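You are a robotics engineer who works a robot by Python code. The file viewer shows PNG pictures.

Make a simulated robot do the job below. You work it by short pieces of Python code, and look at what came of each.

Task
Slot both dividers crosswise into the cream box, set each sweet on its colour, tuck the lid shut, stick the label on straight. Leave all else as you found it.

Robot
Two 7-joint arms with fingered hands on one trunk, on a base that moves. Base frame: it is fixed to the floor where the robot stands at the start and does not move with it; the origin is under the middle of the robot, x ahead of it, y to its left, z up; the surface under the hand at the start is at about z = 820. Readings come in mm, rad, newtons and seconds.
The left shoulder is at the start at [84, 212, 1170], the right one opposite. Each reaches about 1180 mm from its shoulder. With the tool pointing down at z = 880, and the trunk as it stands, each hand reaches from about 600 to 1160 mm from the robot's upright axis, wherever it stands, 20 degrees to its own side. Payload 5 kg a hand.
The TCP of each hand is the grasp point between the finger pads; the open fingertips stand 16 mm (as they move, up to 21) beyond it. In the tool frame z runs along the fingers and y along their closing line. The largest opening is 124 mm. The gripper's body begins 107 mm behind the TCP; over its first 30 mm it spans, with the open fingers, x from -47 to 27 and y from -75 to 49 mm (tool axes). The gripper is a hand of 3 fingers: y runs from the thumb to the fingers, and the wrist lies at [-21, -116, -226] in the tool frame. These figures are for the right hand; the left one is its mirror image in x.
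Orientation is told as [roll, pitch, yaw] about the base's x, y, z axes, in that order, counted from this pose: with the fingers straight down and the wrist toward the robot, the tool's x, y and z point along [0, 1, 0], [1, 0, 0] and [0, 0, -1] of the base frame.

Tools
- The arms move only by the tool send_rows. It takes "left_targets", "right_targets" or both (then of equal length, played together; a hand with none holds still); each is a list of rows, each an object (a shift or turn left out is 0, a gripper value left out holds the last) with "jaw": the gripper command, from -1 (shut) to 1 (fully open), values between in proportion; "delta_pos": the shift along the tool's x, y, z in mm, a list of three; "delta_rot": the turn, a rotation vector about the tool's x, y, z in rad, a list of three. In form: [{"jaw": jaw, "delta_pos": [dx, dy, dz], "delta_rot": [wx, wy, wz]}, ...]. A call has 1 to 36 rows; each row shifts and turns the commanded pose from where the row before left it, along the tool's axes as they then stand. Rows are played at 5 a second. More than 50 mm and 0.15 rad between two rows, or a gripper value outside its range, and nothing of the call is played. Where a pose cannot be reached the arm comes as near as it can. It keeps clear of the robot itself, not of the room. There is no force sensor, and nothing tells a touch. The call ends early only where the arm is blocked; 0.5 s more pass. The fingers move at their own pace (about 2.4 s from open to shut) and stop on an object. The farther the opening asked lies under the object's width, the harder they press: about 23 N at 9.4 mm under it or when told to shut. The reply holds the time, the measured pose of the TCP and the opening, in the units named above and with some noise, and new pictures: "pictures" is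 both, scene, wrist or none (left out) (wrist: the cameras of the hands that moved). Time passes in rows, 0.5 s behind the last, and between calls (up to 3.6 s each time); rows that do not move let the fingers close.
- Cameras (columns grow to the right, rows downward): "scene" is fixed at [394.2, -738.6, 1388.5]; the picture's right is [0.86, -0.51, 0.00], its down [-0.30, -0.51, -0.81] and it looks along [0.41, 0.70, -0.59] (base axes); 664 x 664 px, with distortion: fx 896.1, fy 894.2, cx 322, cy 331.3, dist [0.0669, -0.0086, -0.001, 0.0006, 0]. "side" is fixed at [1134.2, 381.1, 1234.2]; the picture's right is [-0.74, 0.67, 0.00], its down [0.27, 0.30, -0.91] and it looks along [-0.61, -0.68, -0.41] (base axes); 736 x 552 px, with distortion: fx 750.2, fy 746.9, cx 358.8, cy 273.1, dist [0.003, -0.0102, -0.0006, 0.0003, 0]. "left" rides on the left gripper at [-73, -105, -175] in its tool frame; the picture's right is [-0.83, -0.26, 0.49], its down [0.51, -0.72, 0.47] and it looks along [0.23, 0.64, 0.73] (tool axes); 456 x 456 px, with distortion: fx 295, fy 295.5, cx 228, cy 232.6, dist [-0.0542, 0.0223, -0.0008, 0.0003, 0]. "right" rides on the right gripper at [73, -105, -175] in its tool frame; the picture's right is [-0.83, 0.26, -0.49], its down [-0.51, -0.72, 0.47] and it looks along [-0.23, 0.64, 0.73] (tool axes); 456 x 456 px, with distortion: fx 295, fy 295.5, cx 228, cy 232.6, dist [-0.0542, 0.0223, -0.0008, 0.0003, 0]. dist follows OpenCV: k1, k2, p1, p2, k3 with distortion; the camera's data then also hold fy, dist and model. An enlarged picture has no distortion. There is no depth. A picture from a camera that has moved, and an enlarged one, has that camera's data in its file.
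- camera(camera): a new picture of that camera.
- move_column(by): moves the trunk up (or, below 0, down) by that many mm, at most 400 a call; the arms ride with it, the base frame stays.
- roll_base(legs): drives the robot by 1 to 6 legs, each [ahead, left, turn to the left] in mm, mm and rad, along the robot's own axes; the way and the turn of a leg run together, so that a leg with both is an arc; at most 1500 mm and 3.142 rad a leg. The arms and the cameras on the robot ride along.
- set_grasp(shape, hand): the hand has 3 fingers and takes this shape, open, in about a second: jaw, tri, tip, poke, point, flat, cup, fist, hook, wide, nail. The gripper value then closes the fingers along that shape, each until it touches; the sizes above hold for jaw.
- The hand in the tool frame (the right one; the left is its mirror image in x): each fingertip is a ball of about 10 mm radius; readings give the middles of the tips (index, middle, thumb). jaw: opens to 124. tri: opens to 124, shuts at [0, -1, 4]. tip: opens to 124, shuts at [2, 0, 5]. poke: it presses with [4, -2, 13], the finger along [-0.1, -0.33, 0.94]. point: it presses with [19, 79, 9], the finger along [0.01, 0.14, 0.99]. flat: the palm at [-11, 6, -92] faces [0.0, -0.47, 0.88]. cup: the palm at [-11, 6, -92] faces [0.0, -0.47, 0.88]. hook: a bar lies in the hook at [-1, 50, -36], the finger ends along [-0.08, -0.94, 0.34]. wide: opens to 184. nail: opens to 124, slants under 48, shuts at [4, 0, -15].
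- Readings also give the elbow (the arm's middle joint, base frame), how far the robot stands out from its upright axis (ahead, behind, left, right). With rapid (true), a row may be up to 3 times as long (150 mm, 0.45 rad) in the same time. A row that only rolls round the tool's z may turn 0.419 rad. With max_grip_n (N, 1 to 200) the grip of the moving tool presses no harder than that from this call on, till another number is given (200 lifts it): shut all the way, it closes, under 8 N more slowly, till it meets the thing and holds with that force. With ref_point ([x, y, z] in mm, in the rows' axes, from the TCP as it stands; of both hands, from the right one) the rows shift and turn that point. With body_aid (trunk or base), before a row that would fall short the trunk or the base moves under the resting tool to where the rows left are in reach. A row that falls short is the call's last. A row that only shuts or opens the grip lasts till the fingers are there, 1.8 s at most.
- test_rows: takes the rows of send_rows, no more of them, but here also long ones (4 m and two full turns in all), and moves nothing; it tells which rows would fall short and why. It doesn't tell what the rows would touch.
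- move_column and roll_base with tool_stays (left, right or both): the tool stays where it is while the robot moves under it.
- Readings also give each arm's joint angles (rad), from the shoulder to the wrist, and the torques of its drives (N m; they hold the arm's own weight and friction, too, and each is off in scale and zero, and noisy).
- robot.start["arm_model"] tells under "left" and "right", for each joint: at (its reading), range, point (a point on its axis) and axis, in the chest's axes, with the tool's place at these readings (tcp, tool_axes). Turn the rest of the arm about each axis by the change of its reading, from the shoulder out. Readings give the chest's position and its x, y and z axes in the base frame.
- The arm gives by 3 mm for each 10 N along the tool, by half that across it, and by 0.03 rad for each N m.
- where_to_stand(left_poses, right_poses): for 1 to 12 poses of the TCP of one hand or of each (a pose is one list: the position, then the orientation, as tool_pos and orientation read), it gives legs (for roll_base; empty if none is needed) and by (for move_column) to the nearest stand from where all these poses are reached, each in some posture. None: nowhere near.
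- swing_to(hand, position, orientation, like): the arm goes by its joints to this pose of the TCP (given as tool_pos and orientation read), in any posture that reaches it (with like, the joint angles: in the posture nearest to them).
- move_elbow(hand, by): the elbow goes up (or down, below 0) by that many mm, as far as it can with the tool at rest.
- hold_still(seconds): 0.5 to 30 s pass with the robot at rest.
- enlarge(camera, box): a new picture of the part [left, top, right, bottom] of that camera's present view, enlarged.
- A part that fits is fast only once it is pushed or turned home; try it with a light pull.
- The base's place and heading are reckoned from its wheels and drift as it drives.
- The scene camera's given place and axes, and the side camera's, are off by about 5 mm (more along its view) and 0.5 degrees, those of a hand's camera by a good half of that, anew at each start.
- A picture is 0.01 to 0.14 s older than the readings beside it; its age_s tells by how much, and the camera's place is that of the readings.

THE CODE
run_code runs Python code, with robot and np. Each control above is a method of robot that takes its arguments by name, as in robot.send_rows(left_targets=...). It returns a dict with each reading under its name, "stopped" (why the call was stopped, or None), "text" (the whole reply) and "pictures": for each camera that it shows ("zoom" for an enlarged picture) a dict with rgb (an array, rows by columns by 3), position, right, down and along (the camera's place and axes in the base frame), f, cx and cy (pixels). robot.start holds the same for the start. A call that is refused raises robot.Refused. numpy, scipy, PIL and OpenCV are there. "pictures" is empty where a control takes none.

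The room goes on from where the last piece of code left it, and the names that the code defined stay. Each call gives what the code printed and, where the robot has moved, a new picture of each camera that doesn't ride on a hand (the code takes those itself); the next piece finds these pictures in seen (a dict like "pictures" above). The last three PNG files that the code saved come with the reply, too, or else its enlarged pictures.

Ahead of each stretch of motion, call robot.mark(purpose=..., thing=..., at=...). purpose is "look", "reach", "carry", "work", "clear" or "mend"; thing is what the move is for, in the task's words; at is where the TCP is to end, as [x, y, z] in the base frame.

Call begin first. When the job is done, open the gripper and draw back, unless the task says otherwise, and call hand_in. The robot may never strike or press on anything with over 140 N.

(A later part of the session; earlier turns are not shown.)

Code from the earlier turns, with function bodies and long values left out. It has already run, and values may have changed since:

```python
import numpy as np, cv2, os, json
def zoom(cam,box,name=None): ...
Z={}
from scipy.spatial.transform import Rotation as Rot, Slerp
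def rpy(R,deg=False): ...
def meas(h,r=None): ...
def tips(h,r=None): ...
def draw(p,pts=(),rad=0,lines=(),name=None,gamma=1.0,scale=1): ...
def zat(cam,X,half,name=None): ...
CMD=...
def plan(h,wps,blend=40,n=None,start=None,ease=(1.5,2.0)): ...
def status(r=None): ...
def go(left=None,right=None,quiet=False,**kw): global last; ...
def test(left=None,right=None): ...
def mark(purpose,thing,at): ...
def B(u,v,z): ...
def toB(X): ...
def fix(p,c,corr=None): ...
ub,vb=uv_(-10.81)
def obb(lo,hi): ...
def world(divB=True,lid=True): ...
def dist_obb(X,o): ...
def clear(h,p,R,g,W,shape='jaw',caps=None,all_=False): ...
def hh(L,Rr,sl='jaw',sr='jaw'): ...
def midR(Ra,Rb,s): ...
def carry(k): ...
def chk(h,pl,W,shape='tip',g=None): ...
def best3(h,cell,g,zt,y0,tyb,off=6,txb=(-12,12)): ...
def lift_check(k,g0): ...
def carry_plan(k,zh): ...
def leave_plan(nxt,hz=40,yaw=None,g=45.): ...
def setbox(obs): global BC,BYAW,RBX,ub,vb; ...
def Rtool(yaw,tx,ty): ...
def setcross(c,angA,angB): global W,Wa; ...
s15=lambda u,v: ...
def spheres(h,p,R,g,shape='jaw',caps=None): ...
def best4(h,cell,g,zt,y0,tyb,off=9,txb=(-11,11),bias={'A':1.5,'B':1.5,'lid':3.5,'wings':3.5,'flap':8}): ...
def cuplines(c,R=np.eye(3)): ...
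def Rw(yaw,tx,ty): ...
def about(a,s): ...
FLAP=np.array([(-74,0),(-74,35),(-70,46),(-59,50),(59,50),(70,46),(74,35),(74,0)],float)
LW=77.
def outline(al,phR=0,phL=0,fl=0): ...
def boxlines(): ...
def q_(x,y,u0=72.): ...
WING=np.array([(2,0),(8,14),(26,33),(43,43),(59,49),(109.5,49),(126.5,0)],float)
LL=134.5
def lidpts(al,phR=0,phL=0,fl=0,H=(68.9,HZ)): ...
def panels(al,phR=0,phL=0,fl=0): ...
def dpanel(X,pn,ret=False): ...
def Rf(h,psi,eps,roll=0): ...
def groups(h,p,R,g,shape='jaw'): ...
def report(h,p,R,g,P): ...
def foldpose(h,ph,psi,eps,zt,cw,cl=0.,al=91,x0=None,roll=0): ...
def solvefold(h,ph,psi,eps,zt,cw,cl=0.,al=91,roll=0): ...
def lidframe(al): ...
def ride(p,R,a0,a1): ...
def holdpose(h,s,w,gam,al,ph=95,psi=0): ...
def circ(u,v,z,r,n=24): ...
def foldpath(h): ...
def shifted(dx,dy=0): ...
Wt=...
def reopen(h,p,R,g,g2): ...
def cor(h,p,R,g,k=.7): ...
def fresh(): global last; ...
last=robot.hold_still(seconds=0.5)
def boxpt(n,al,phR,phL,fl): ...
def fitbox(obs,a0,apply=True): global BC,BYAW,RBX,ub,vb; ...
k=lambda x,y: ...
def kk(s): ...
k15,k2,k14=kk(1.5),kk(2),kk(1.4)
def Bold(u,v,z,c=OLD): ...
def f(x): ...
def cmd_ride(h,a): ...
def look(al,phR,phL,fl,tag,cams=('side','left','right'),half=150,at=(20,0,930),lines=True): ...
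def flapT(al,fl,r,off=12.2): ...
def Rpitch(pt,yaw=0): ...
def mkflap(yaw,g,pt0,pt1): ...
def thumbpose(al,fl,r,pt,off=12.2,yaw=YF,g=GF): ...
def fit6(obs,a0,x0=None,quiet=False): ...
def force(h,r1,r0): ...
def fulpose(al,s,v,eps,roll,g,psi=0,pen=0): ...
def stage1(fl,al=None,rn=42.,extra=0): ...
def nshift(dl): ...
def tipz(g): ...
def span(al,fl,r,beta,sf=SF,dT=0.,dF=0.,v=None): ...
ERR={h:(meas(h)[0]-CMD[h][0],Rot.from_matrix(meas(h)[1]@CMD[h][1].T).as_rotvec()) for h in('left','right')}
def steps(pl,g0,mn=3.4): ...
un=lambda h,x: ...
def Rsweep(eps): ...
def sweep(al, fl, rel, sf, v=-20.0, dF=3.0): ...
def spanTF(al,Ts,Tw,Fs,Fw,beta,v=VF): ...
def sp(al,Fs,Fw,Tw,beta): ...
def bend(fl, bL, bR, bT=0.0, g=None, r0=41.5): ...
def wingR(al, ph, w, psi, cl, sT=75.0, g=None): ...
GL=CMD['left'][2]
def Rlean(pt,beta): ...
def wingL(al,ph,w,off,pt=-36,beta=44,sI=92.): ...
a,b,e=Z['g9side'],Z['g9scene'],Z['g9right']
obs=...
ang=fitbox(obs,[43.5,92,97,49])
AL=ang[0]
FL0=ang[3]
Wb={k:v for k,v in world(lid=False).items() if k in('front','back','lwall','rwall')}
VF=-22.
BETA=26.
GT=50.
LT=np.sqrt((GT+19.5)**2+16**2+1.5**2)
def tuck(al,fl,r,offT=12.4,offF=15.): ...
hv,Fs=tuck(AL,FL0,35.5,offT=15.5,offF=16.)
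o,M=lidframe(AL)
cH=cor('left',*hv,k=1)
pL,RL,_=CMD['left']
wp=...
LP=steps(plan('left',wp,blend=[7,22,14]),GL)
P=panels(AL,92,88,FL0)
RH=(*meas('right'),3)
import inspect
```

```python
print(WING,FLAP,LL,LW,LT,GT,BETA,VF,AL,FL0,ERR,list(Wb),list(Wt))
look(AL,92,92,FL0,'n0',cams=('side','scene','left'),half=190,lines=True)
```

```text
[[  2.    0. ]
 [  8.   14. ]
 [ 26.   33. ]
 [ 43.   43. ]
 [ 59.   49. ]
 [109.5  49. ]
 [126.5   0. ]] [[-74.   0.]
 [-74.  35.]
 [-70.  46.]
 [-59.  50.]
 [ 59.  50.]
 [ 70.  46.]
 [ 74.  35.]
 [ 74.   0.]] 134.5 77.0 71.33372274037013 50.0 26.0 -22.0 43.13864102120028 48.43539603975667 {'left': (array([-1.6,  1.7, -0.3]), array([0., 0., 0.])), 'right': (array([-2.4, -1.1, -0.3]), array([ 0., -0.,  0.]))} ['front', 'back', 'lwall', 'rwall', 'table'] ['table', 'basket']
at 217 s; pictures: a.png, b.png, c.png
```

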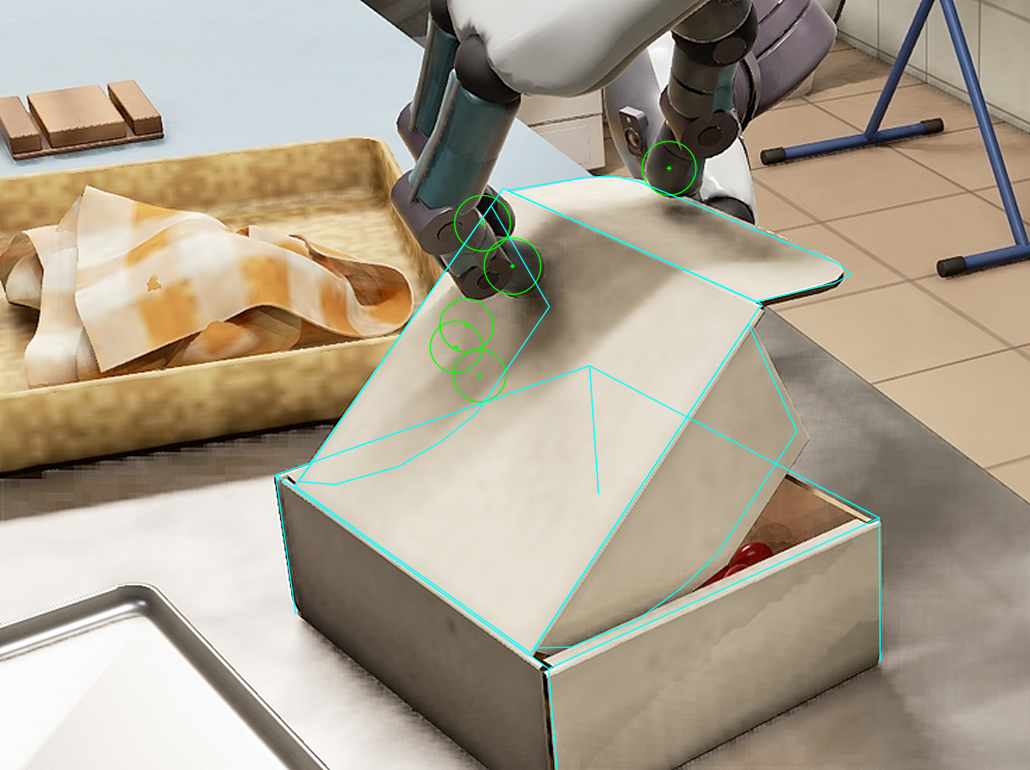

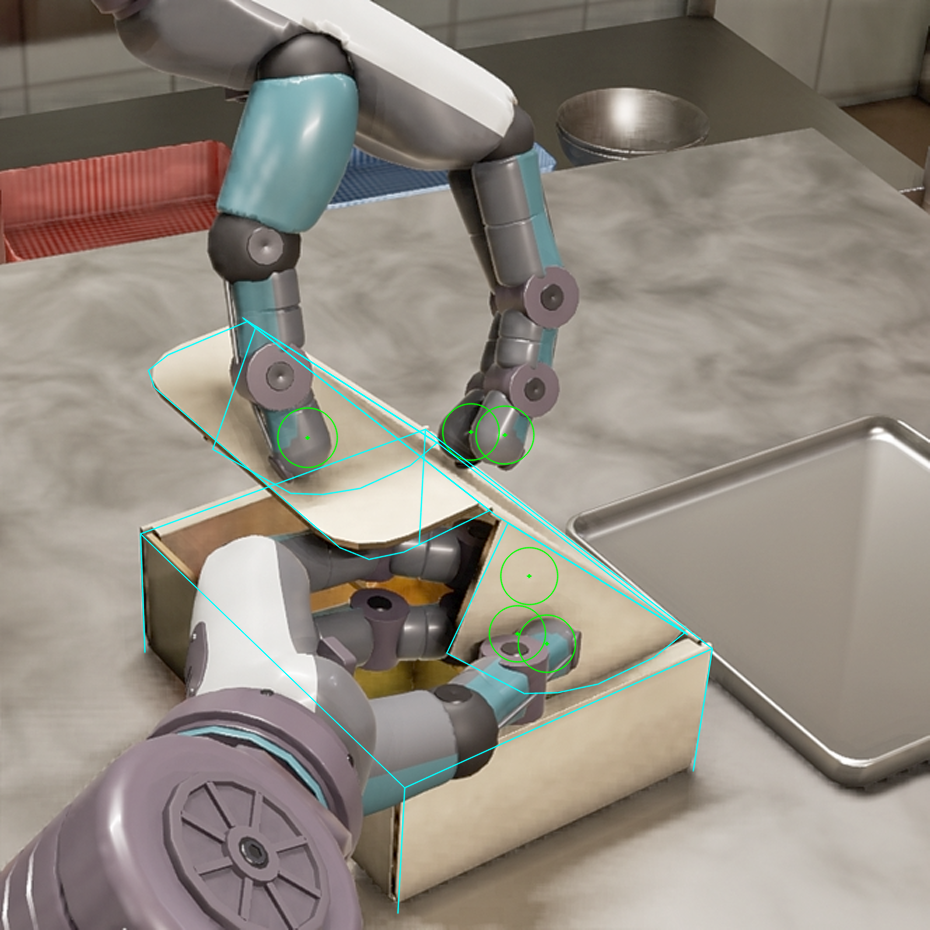

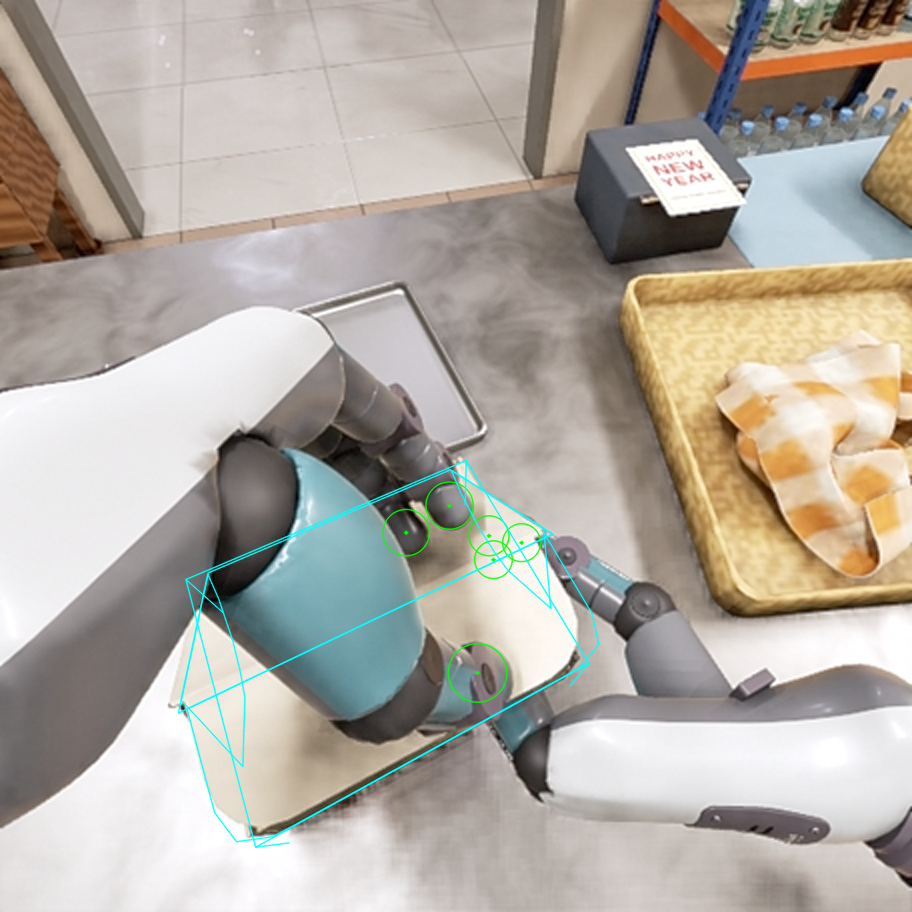

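```python
Z['lab3']=fix(zoom('left',[270,30,400,160]),'left')
draw(Z['lab3'],name='a.png',gamma=.9,scale=2)
P=panels(AL,90,90,FL0)
p0,R0,g0=CMD['right']
print('now',toB(p0),report('right',*meas('right'),4,P))
W2=dict(Wb);W2['basket']=Wt['basket'];W2['tray']=obb([108,-130,820],[300,130,833])
Rb=Rf('right',0,90);Rb=Rot.from_euler('z',0,degrees=True).as_matrix()@Rb
for yaw in(-8,0,8):
    R=Rot.from_euler('z',yaw,degrees=True).as_matrix()@Rb
    X,nm,th,fi=groups('right',B(85,-42,871),R,40)
    XB=np.array([toB(x) for x in X[:,:3]])
    m=XB[:,2]<884
    print(yaw,'thumb u',(XB[m&th,0]-X[m&th,3]).min().round(1),'fing u',(XB[m&fi,0]-X[m&fi,3]).min().round(1))
seq=[(43,49,35),(35,80,31),(30,100,29),(24,106,27),(21,106,27)]
Lp=[tuck(*s)[0] for s in seq]
for s,l in zip(seq,Lp): print(s,toB(l[0]).round(1),rpy(l[1],True),'Fs',round(tuck(*s)[1]),hh(l,(B(85,-42,871),Rb,40)))
print(toB(CMD['left'][0]))
```

```text
now [ -4.1 -75.2 913.8] ttip/wR -4.3 @[75, 27]; mtip/lid 0.7 @[82, -63]; mtip/wR 2.8 @[82, 12]; mprox/flap 1.6 @[-35, 50]; palm2/flap -0.4 @[-44, 50]
-8 thumb u 65.3 fing u 69.3
0 thumb u 71.6 fing u 65.4
8 thumb u 76.6 fing u 59.6
(43, 49, 35) [-30.9 -27.3 978.1] [-28.1   8.1  -9.3] Fs 104 (20.3, 'mprox', 'palm1')
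(35, 80, 31) [-38.3 -27.3 952.3] [-24.7  -9.2  -9.3] Fs 95 (30.6, 'mprox', 'palm1')
(30, 100, 29) [-36.8 -27.3 936.8] [-23.2 -16.4  -9.7] Fs 87 (31.4, 'mprox', 'palm1')
(24, 106, 27) [-38.8 -27.3 924.8] [-22.2 -20.9 -10. ] Fs 83 (35.3, 'mprox', 'palm1')
(21, 106, 27) [-41.  -27.3 919.1] [-21.6 -23.9 -10.2] Fs 83 (39.6, 'mprox', 'palm1')
[-29.8 -29.1 981.5]
at 217 s; pictures: a.png
```

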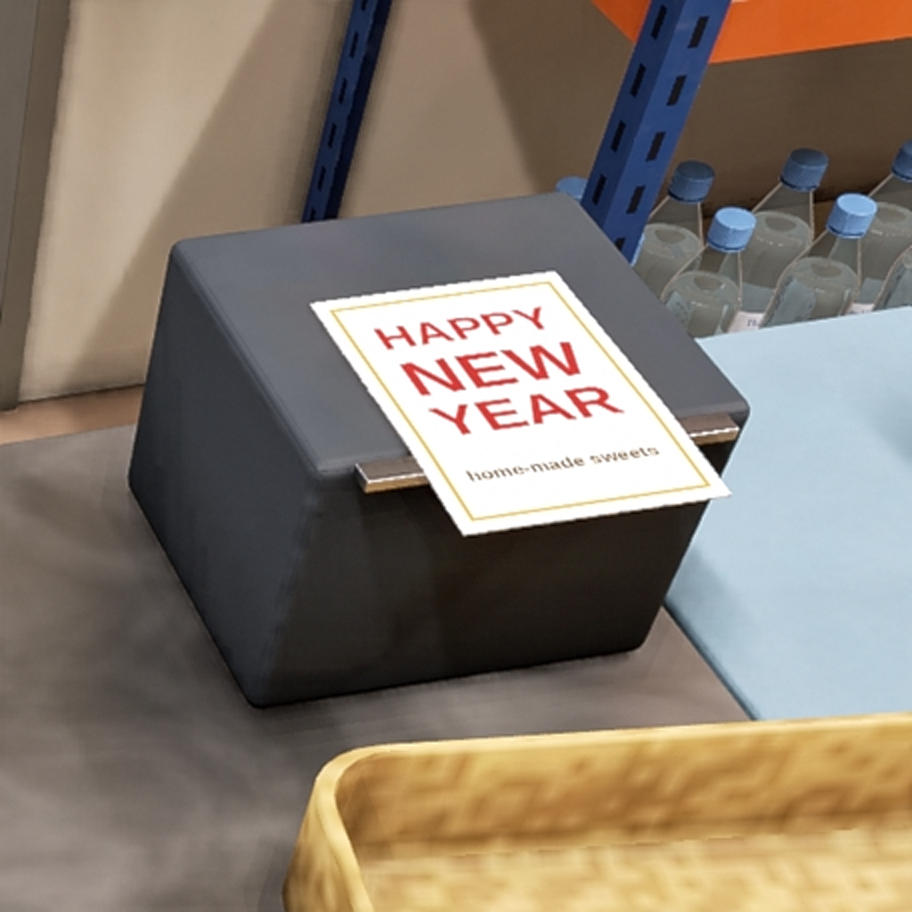

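```python
Rb=Rot.from_euler('z',-4.5,degrees=True).as_matrix()@Rf('right',0,90)
X,nm,th,fi=groups('right',B(87,-42,870),Rb,40)
d=dist_obb(X,Wb['back'])
for n in dict.fromkeys(nm):
    m=nm==n
    if d[m].min()<6: print(n,d[m].min().round(1),toB(X[m][d[m].argmin(),:3]).round(1),X[m][0,3])
b0=toB(p0)
pre=[(p0,R0,8.),(p0,R0,16.)]
w=[(B(b0[0]-66,b0[1]-1,b0[2]+5),R0,16,16),
   (B(-72,-142,925),Rf('right',0,30),22,32),
   (B(20,-146,912),Rf('right',0,66),34,45),
   (B(104,-128,893),Rb,40,45),
   (B(97,-48,876),Rb,40,35)]
w.append(cor('right',B(87.5,-42,870),Rb,40)+(8,))
pl=pre+plan('right',w,blend=[12,40,40,12,8][:len(w)-1],start=[p0,R0,16.],ease=(1.5,1.5))
pl=pre+steps(pl[2:],16.)
print(len(pl))
P=panels(AL,88,88,FL0)
for x in pl:
    xx=un('right',x)
    print(toB(x[0]).round(),round(x[2]),clear('right',*xx,W2,'jaw'),hh(CMD['left'],xx)[0],'|',report('right',*xx,P))
chk('right',pl,Wt,'jaw');test(right=pl)
```

```text
itip 0.2 [ 80.8  -8.6 876.5] 10.3
idip -0.7 [ 71.8 -13.1 878.8] 2.2
imid 0.7 [ 80.8  -6.7 882.1] 10.0
ttip 2.4 [ 83.3 -79.7 883. ] 11.0
tip -0.0 [ 72.5 -83.4 879.8] 2.2
tmid 4.1 [ 82.9 -82.3 888.3] 11.0
22
[ -4. -75. 914.] 8 (19.0, 'rwall', 'itip') 13.7 | ttip/wR -0.0 @[76, 26]; mtip/lid -0.6 @[82, -64]; mtip/wR 2.1 @[82, 11]; mprox/flap 0.2 @[-38, 50]; palm2/flap -2.0 @[-47, 50]
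[ -4. -75. 914.] 16 (21.5, 'rwall', 'ttip') 13.6 | ttip/wR 4.0 @[76, 26]; mtip/lid -0.7 @[82, -60]; mtip/wR 6.1 @[82, 10]; mprox/flap 0.2 @[-38, 50]; palm2/flap -2.0 @[-47, 50]
[ -9. -75. 914.] 16 (21.7, 'rwall', 'itip') 14.4 | ttip/wR 3.9 @[80, 30]; mtip/lid 2.5 @[86, -60]; mtip/wR 6.1 @[86, 14]; mprox/flap 1.8 @[-38, 50]; palm2/flap 1.8 @[-47, 50]
[-23. -76. 915.] 16 (21.0, 'front', 'iprox') 17.2 | ttip/wR 3.8 @[91, 39]; mtip/wR 6.2 @[97, 22]; mprox/flap 5.4 @[-32, 50]
[-39. -76. 916.] 16 (21.8, 'front', 'idip') 20.7 | ttip/wR 3.7 @[103, 48]; mtip/wR 6.3 @[109, 32]
[-54. -76. 918.] 16 (19.7, 'front', 'idip') 24.7 | ttip/wR 6.9 @[110, 49]
[-69. -81. 919.] 16 (19.4, 'front', 'itip') 30.2 | 
[ -71. -107.  922.] 16 (21.2, 'rwall', 'itip') 34.3 | 
[ -66. -130.  923.] 21 (29.2, 'rwall', 'itip') 42.1 | 
[ -54. -139.  922.] 21 (33.7, 'rwall', 'idip') 45.2 | mpip/flap 4.6 @[-72, 40]
[ -39. -143.  920.] 26 (34.4, 'rwall', 'itip') 47.5 | mpip/flap 4.6 @[-74, 25]
[ -20. -144.  918.] 26 (33.7, 'rwall', 'itip') 34.5 | mpip/lid 3.0 @[125, -77]; mprox/wR -0.8 @[122, 13]; mpip/flap 7.3 @[-74, 0]
[  -1. -145.  915.] 31 (30.5, 'rwall', 'itip') 24.9 | mprox/lid -1.7 @[108, -77]; mprox/wR -3.0 @[108, 0]
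[  18. -144.  912.] 31 (28.3, 'rwall', 'itip') 26.9 | mpip/lid 2.2 @[88, -77]; mpip/wR 2.9 @[85, 0]
[  44. -141.  907.] 36 (21.5, 'rwall', 'itip') 41.0 | 
[  69. -135.  901.] 40 (12.6, 'rwall', 'itip') 53.7 | 
[  95. -130.  895.] 40 (12.0, 'back', 'itip') 70.4 | 
[ 102. -105.  888.] 40 (12.9, 'back', 'itip') 62.2 | 
[ 99. -72. 881.] 40 (9.9, 'back', 'itip') 38.9 | 
[ 95. -47. 875.] 40 (5.3, 'back', 'idip') 26.9 | idip/lid 5.8 @[0, -17]
[ 91. -43. 871.] 40 (0.8, 'back', 'idip') 24.0 | tip/lid 2.9 @[0, -77]; tip/wR 5.1 @[2, 0]; idip/lid 1.4 @[0, -15]
[ 89. -41. 870.] 40 (-0.9, 'back', 'idip') 23.1 | tip/lid 0.9 @[0, -76]; tip/wR 3.2 @[2, 0]; idip/lid -0.1 @[0, -14]
hand [37, 37, 37, 38, 39, 42, 48, 63, 44, 40, 39, 41, 42, 45, 49, 56, 60, 53, 46, 40, 36, 35] (35.1, 'table', 'itip') arm (89, 'table', 0) ik err 0.0 margin 0.26 elbow [ 516. -558. 1124.]
22 rows: every row is in reach
right fingertips at the last pose, as now bent (base frame): [[877.0, -220.0, 867.0], [899.0, -219.0, 868.0], [882.0, -238.0, 869.0]]
at 217 s; pictures: scene, side
```

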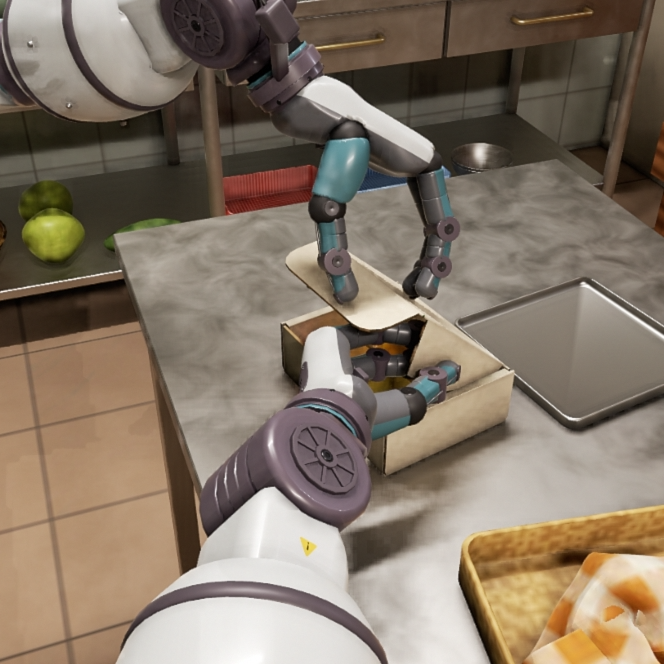

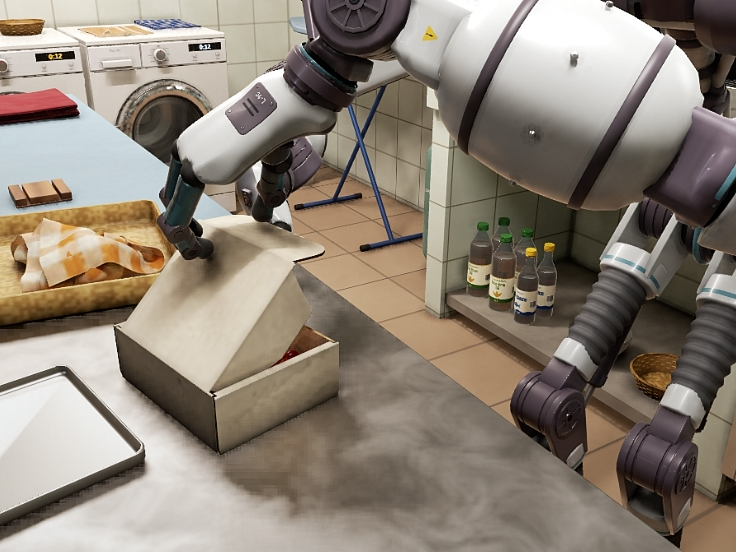

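```python
GB=32.
Rb=Rot.from_euler('z',-5,degrees=True).as_matrix()@Rf('right',0,90)
PB=B(87.8,-39,863)
X,nm,th,fi=groups('right',PB,Rb,GB)
d=dist_obb(X,Wb['back'])
for n in dict.fromkeys(nm):
    m=nm==n
    if d[m].min()<6: print(n,d[m].min().round(1),toB(X[m][d[m].argmin(),:3]).round(1),X[m][0,3])
pre=[(p0-[0,0,1],R0,8.),(p0-[1,0,1.5],R0,16.)]
w=[(B(b0[0]-68,b0[1]-1,b0[2]+4),R0,16,17),
   (B(-74,-160,922),Rf('right',0,26),20,36),
   (B(20,-166,912),Rf('right',0,66),28,45),
   (B(106,-146,890),Rb,GB,45),
   (B(100,-46,868),Rb,GB,38)]
w.append(cor('right',PB,Rb,GB)+(7,))
pl=plan('right',w,blend=[12,40,40,35,8],start=[pre[-1][0],R0,16.],ease=(1.5,1.5))
pl=pre+steps(pl,16.)
print(len(pl))
for x in pl:
    xx=un('right',x)
    print(toB(x[0]).round(),round(x[2]),clear('right',*xx,W2,'jaw'),hh(CMD['left'],xx)[0],'|',report('right',*xx,P))
chk('right',pl,Wt,'jaw');test(right=pl)
```

```text
itip 0.9 [ 81.5 -13.4 858.3] 10.3
idip 0.1 [ 72.6 -13.5 875.1] 2.2
imid 1.1 [ 81.4  -5.  880. ] 10.0
ttip 2.2 [ 83.5 -76.8 881. ] 11.0
tip 0.0 [ 72.5 -83.7 877.3] 2.2
tmid 2.2 [ 83.5 -76.8 881. ] 11.0
23
[ -4. -75. 913.] 8 (18.2, 'rwall', 'itip') 14.6 | ttip/wR -0.1 @[75, 27]; mtip/lid 0.1 @[81, -64]; mtip/wR 2.1 @[81, 11]; mprox/flap 1.2 @[-38, 50]; palm2/flap -1.3 @[-47, 50]
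[ -5. -75. 912.] 16 (20.0, 'rwall', 'ttip') 15.2 | ttip/wR 3.9 @[75, 28]; mtip/lid 1.0 @[82, -60]; mtip/wR 6.2 @[82, 12]; mprox/flap 1.9 @[-38, 50]; palm2/flap -0.3 @[-47, 50]
[-11. -75. 913.] 16 (20.2, 'front', 'iprox') 16.1 | ttip/wR 3.8 @[80, 32]; mtip/lid 4.4 @[86, -60]; mtip/wR 6.2 @[86, 16]; mprox/flap 3.5 @[-36, 50]; palm2/flap 3.7 @[-47, 50]
[-25. -75. 914.] 16 (19.4, 'front', 'ipip') 19.1 | ttip/wR 3.7 @[91, 41]; mtip/wR 6.3 @[98, 25]; mprox/flap 7.1 @[-32, 50]
[-42. -76. 915.] 16 (20.0, 'front', 'idip') 22.8 | ttip/wR 3.8 @[104, 49]; mtip/wR 6.4 @[111, 35]
[-58. -76. 917.] 16 (18.4, 'front', 'idip') 27.0 | 
[-72. -88. 918.] 16 (18.7, 'front', 'itip') 33.8 | 
[ -73. -122.  920.] 16 (24.3, 'rwall', 'itip') 46.1 | 
[ -63. -152.  920.] 20 (27.5, 'basket', 'tip') 61.6 | 
[ -52. -159.  920.] 20 (26.5, 'basket', 'tip') 64.8 | 
[ -37. -162.  918.] 20 (26.9, 'basket', 'tip') 64.2 | 
[ -20. -163.  916.] 25 (27.4, 'basket', 'tip') 51.7 | 
[  -2. -164.  914.] 25 (28.9, 'basket', 'tip') 46.4 | 
[  15. -164.  911.] 25 (30.8, 'basket', 'tip') 46.9 | 
[  39. -161.  907.] 32 (32.0, 'basket', 'tip') 52.8 | 
[  65. -156.  900.] 32 (27.1, 'rwall', 'mdip') 66.8 | 
[  89. -147.  894.] 32 (25.2, 'rwall', 'itip') 79.1 | 
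[ 103. -126.  886.] 32 (16.5, 'back', 'itip') 79.1 | 
[103. -90. 878.] 32 (13.1, 'back', 'idip') 54.2 | 
[101. -54. 870.] 32 (10.4, 'back', 'idip') 36.3 | 
[ 96. -43. 866.] 32 (5.6, 'back', 'tip') 30.9 | tip/lid 7.5 @[0, -73]; idip/lid 6.2 @[0, -18]
[ 91. -40. 864.] 32 (1.0, 'back', 'tip') 27.2 | tip/lid 3.0 @[0, -69]; ttip/wR 6.0 @[2, 0]; idip/lid 1.9 @[0, -12]
[ 90. -38. 863.] 32 (-0.7, 'back', 'tip') 25.9 | tip/lid 1.2 @[0, -67]; ttip/wR 4.3 @[2, 0]; idip/lid 0.1 @[0, -11]
hand [36, 35, 36, 37, 38, 41, 52, 48, 28, 27, 28, 28, 30, 32, 33, 39, 50, 51, 43, 35, 31, 29, 28] (27.4, 'basket', 'tip') arm (88, 'table', 0) ik err 0.0 margin 0.26 elbow [ 517. -557. 1128.]
23 rows: every row is in reach
right fingertips at the last pose, as now bent (base frame): [[877.0, -217.0, 860.0], [899.0, -217.0, 861.0], [882.0, -235.0, 862.0]]
at 217 s; pictures: scene, side
```

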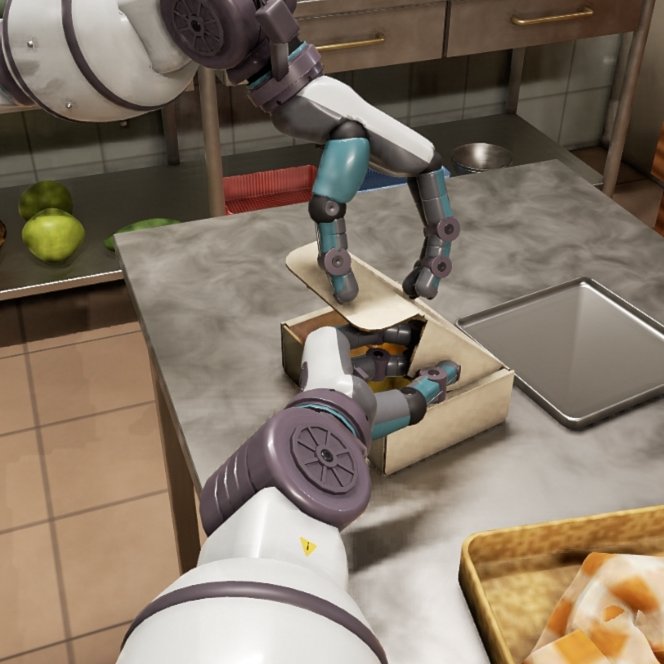

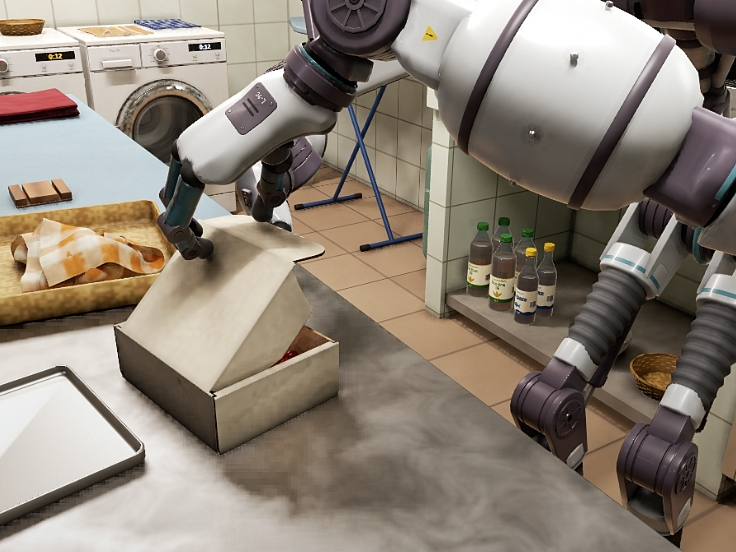

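```python
r_before=last
mark('clear','lid wing',pl[5][0])
go(right=pl[:6],max_grip_n=22,quiet=True)
if not last['stopped']:
    mark('reach','cream box (back wall, to hold it still)',pl[-1][0])
    go(right=pl[6:])
look(AL,88,88,FL0,'n1',cams=('side','scene','right'),half=170,lines=True)
print(force('left',last,r_before))
```

```text
left pos [ 765.2 -218.3  979.6] rpy [-28.3   9.4  -9.4] err [-1.6  1.5 -1.9] [ 0.1  0.2 -0.1] gap 50.0 elbow [507.8, 289.2, 1036.2] 
   q [1.773, 0.49, -1.08, 1.789, 1.108, -1.312, 1.199] tau [40.05, 0.31, 14.59, 1.85, -0.39, 1.62, -0.19] 
   tips [[-8.0, 35.2, 5.2], [17.0, 33.5, 4.7], [0.3, -35.9, 2.0]]
right pos [ 882.9 -224.9  862.4] rpy [ 0.1 -0.1 86.9] err [-3.5  0.2 -0.8] [ 0.3 -0.1  0. ] gap 30.6 elbow [511.6, -557.2, 1085.7] 
   q [1.906, 0.559, -1.347, 1.166, 1.901, -1.22, -1.021] tau [33.12, 0.51, 16.26, 4.59, 1.58, -0.19, 0.05] 
   tips [[7.9, 24.9, 5.4], [-15.3, 26.0, 5.2], [-0.4, -27.3, 3.5]]
t 223.1 chest [77.1, -121.5, 1180.4] base [9.6, -127.3, 0.002] stopped None
(array([ 0. , -0. , -1. , -0.3, -0. , -0. , -0. ]), array([ 0.1,  0.1, -0.1]), array([ 0.6, -0.5, -0.9]))
at 223 s; pictures: scene, side, a.png, b.png, c.png
```

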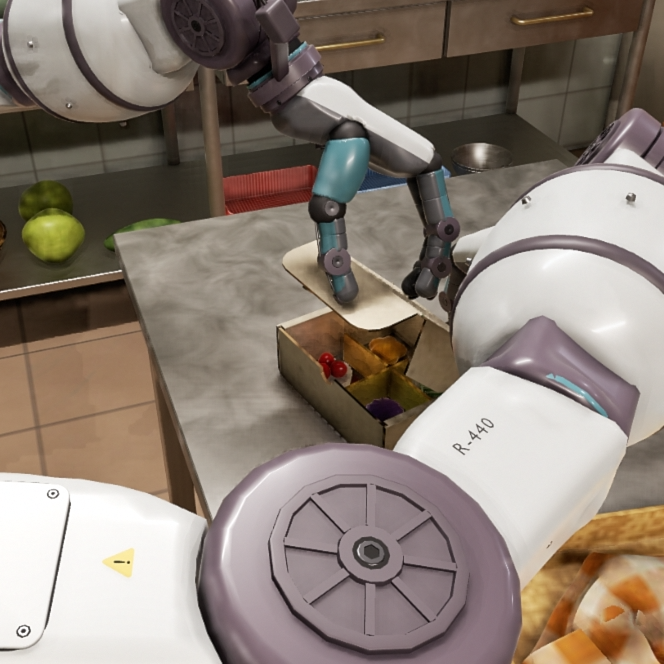

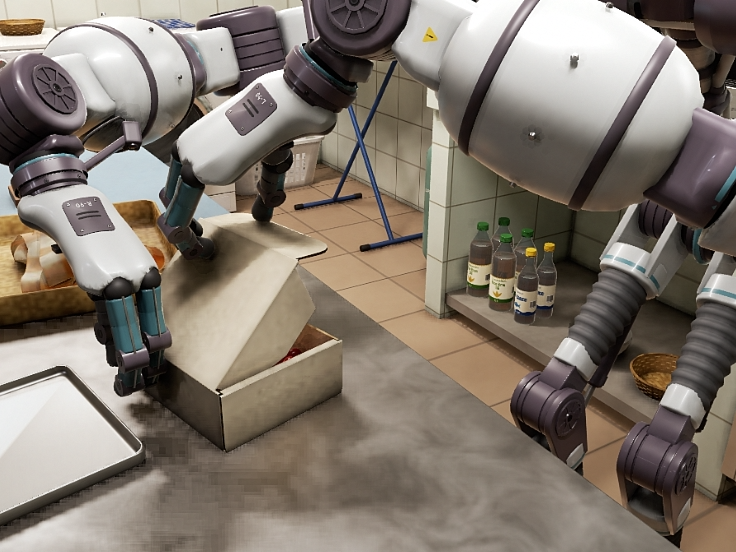

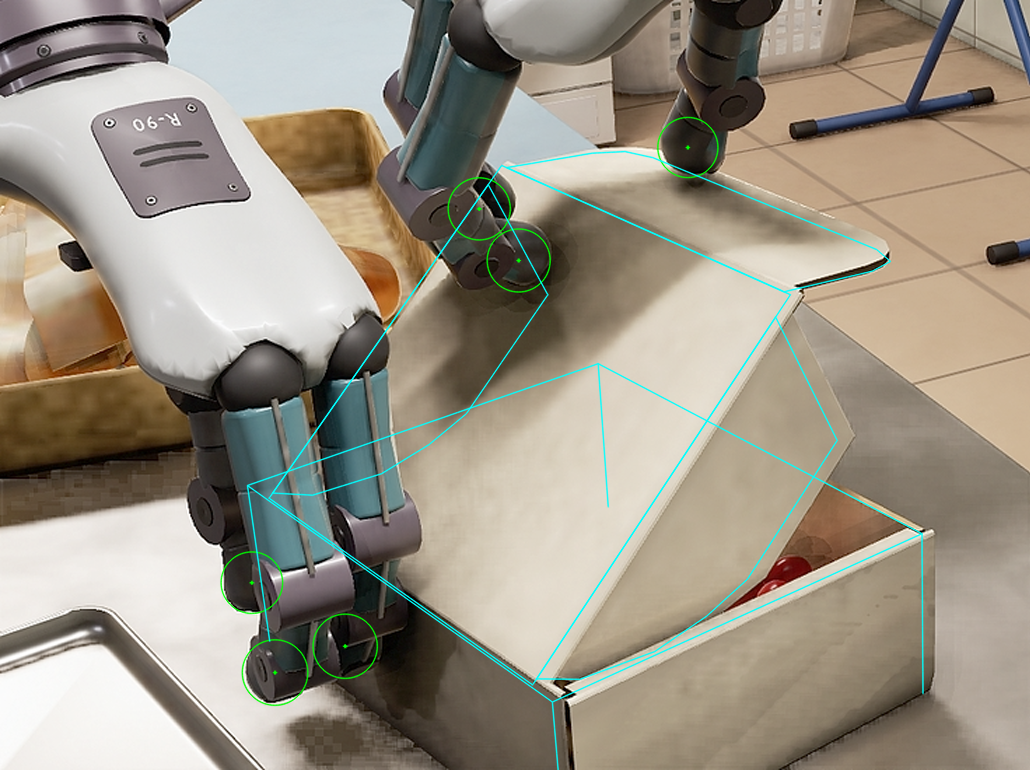

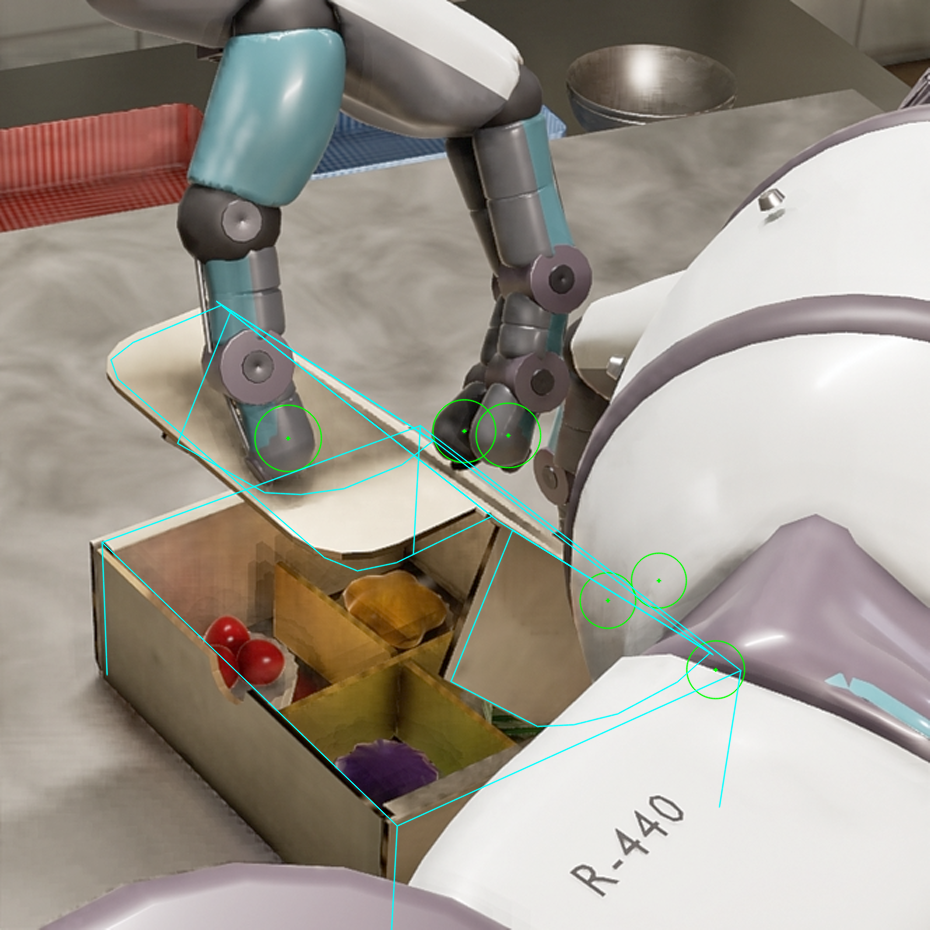

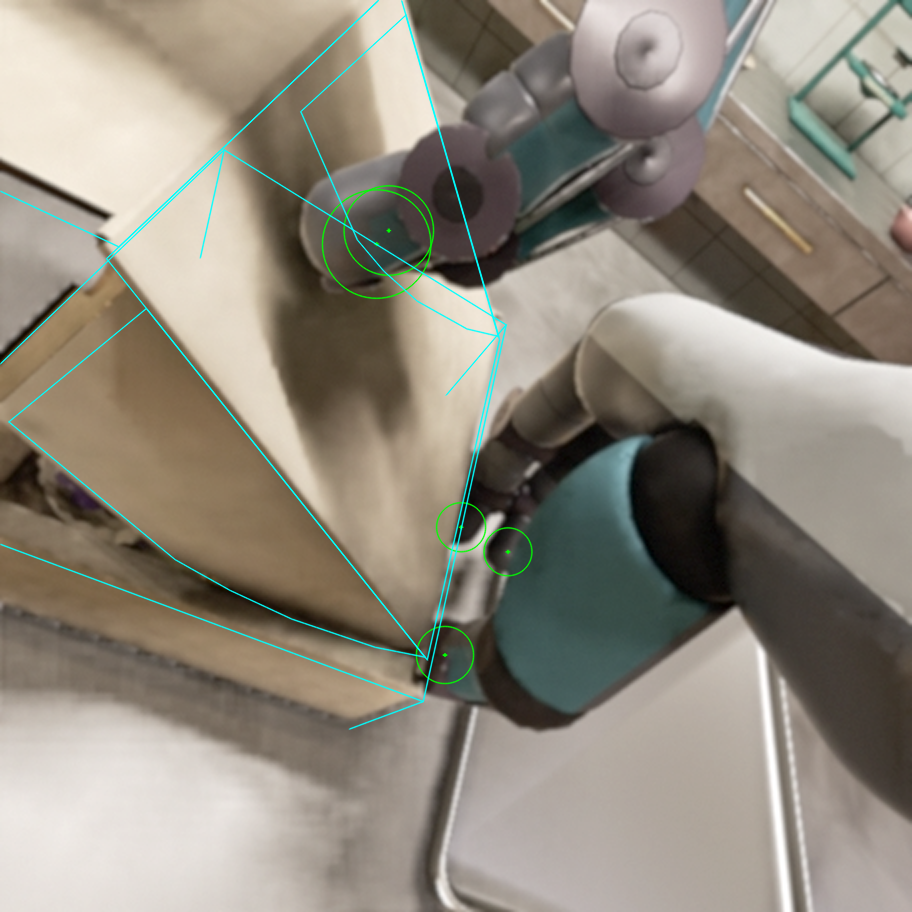

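```python
for c,nm in zip(('side','scene','right'),'abc'):
    draw(Z['n1'+c],name=nm+'.png',gamma=.75,scale=1.4 if c!='right' else 2)
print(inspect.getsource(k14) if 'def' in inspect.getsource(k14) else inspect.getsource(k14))
```

```text
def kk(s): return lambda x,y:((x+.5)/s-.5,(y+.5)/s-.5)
at 223 s; pictures: a.png, b.png, c.png
```

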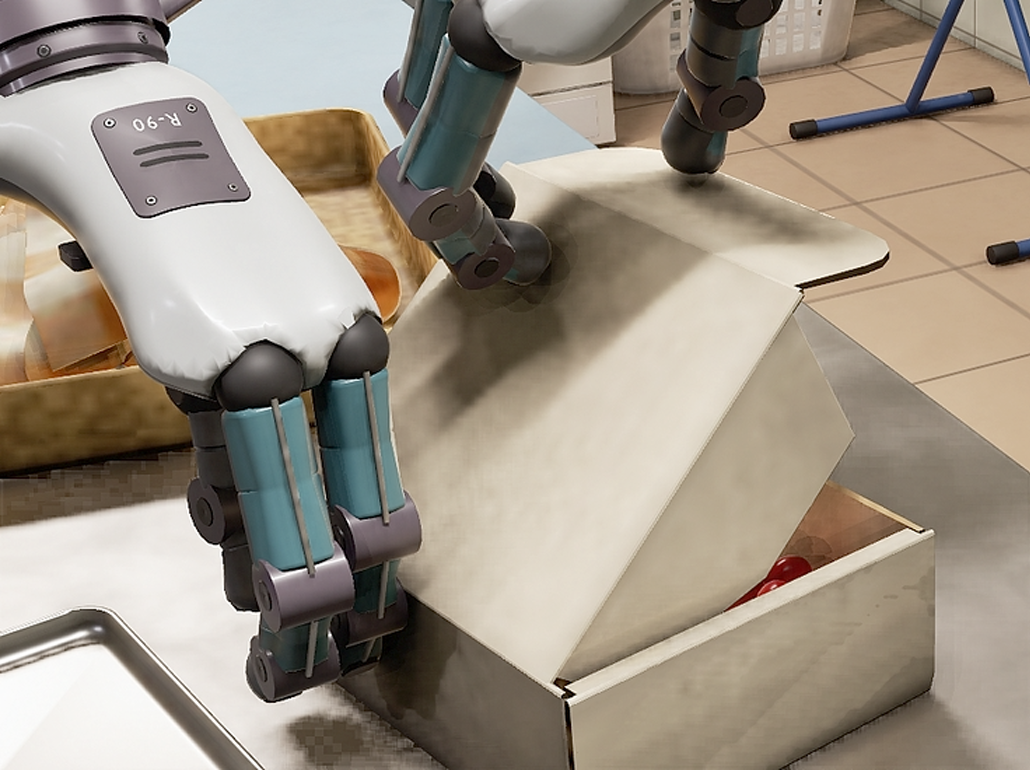

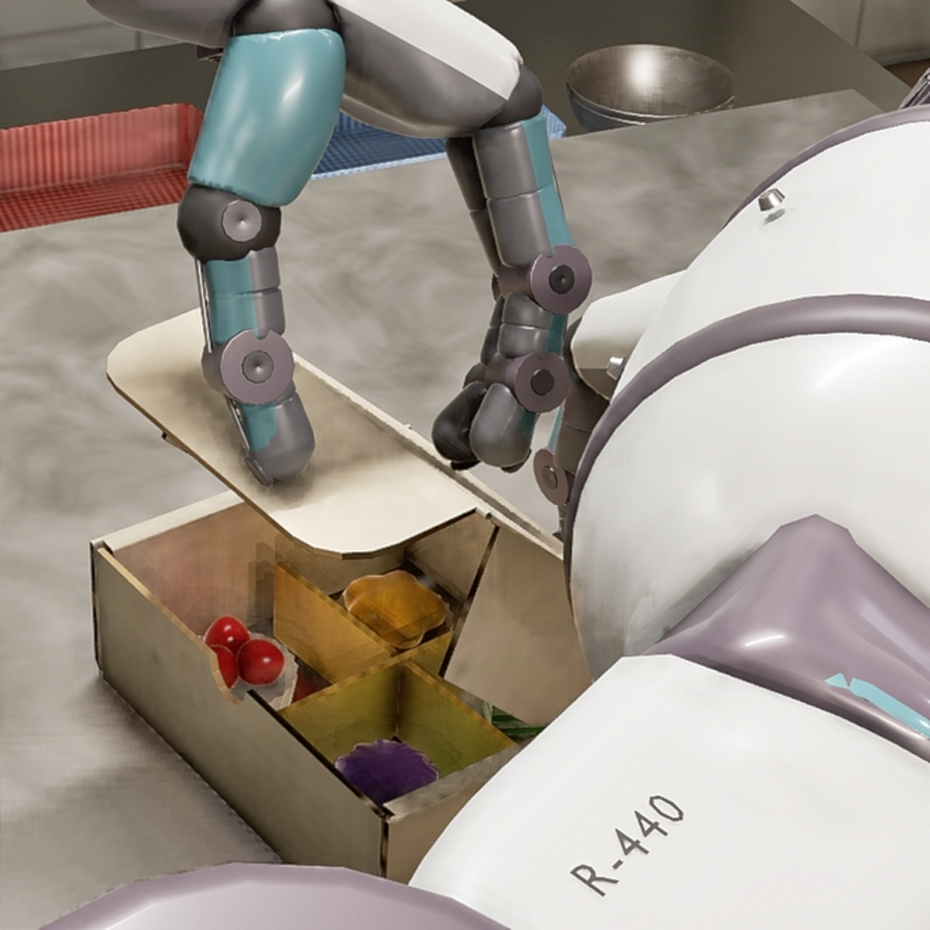

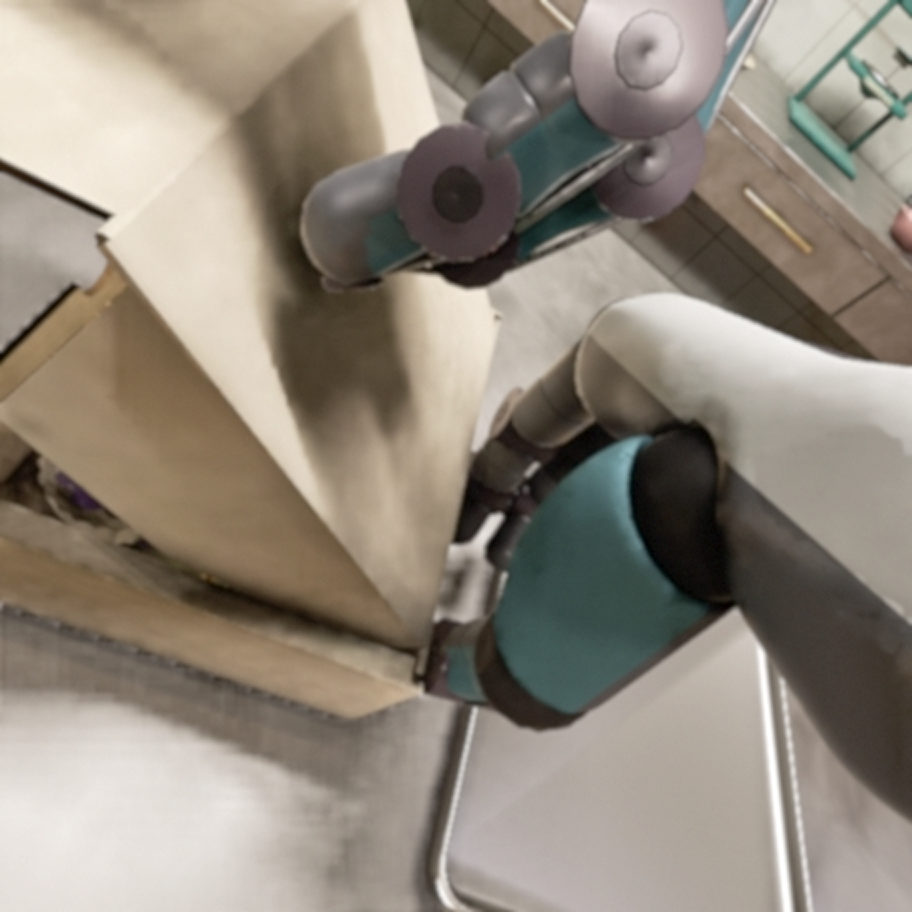

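```python
a,b,c=Z['n1side'],Z['n1scene'],Z['n1right']
obs=[('BL',a,k14(569,703)),('FL',a,k14(934,531)),('FLb',a,k14(932,691)),('CL',a,k14(803,292)),('WL1',a,k14(854,435)),('CR',a,k14(505,163)),
     ('FL',b,k14(91,541)),('FLb',b,k14(98,673)),('FR',b,k14(386,821)),('CR',b,k14(489,514)),('WR1',b,k14(441,675)),
     ('CR',c,k2(101,237)),('BR',c,k2(418,689)),('BL',c,k2(499,317)),('BRb',c,k2(350,717))]
x=fitbox(obs,[AL,88,88,FL0])
p=fix(zat('scene',B(-50,0,850),62),'scene');Z['n1cells']=p
L=[(B(-67.5,-80,z),B(-67.5,80,z)) for z in(880.4,845)]
draw(p,name='a.png',gamma=.65,scale=1.4)
p=fix(zat('side',B(-40,40,865),45),'side');Z['n1cells2']=p
draw(p,name='b.png',gamma=.65,scale=1.4)
p=fix(zoom('right',[0,190,130,320]),'right');Z['n1cells3']=p
draw(p,name='c.png',gamma=.65,scale=2)
```

```text
box [ 792.9 -187.2] yaw 2.33 al,phR,phL,fl [43.8 88.4 85.5 48.4] res mm [('BL', [-0.1, -0.4]), ('FL', [-0.0, 0.3]), ('FLb', [0.8, 0.1]), ('CL', [-0.5, -0.2]), ('WL1', [-0.3, 0.9]), ('CR', [0.9, 0.0]), ('FL', [-0.2, 0.3]), ('FLb', [-0.8, 0.3]), ('FR', [0.5, 0.9]), ('CR', [0.3, 0.3]), ('WR1', [-0.0, 0.0]), ('CR', [1.0, 0.2]), ('BR', [0.4, -0.4]), ('BL', [0.9, -0.2]), ('BRb', [-1.2, 0.3])]
at 223 s; pictures: a.png, b.png, c.png
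```

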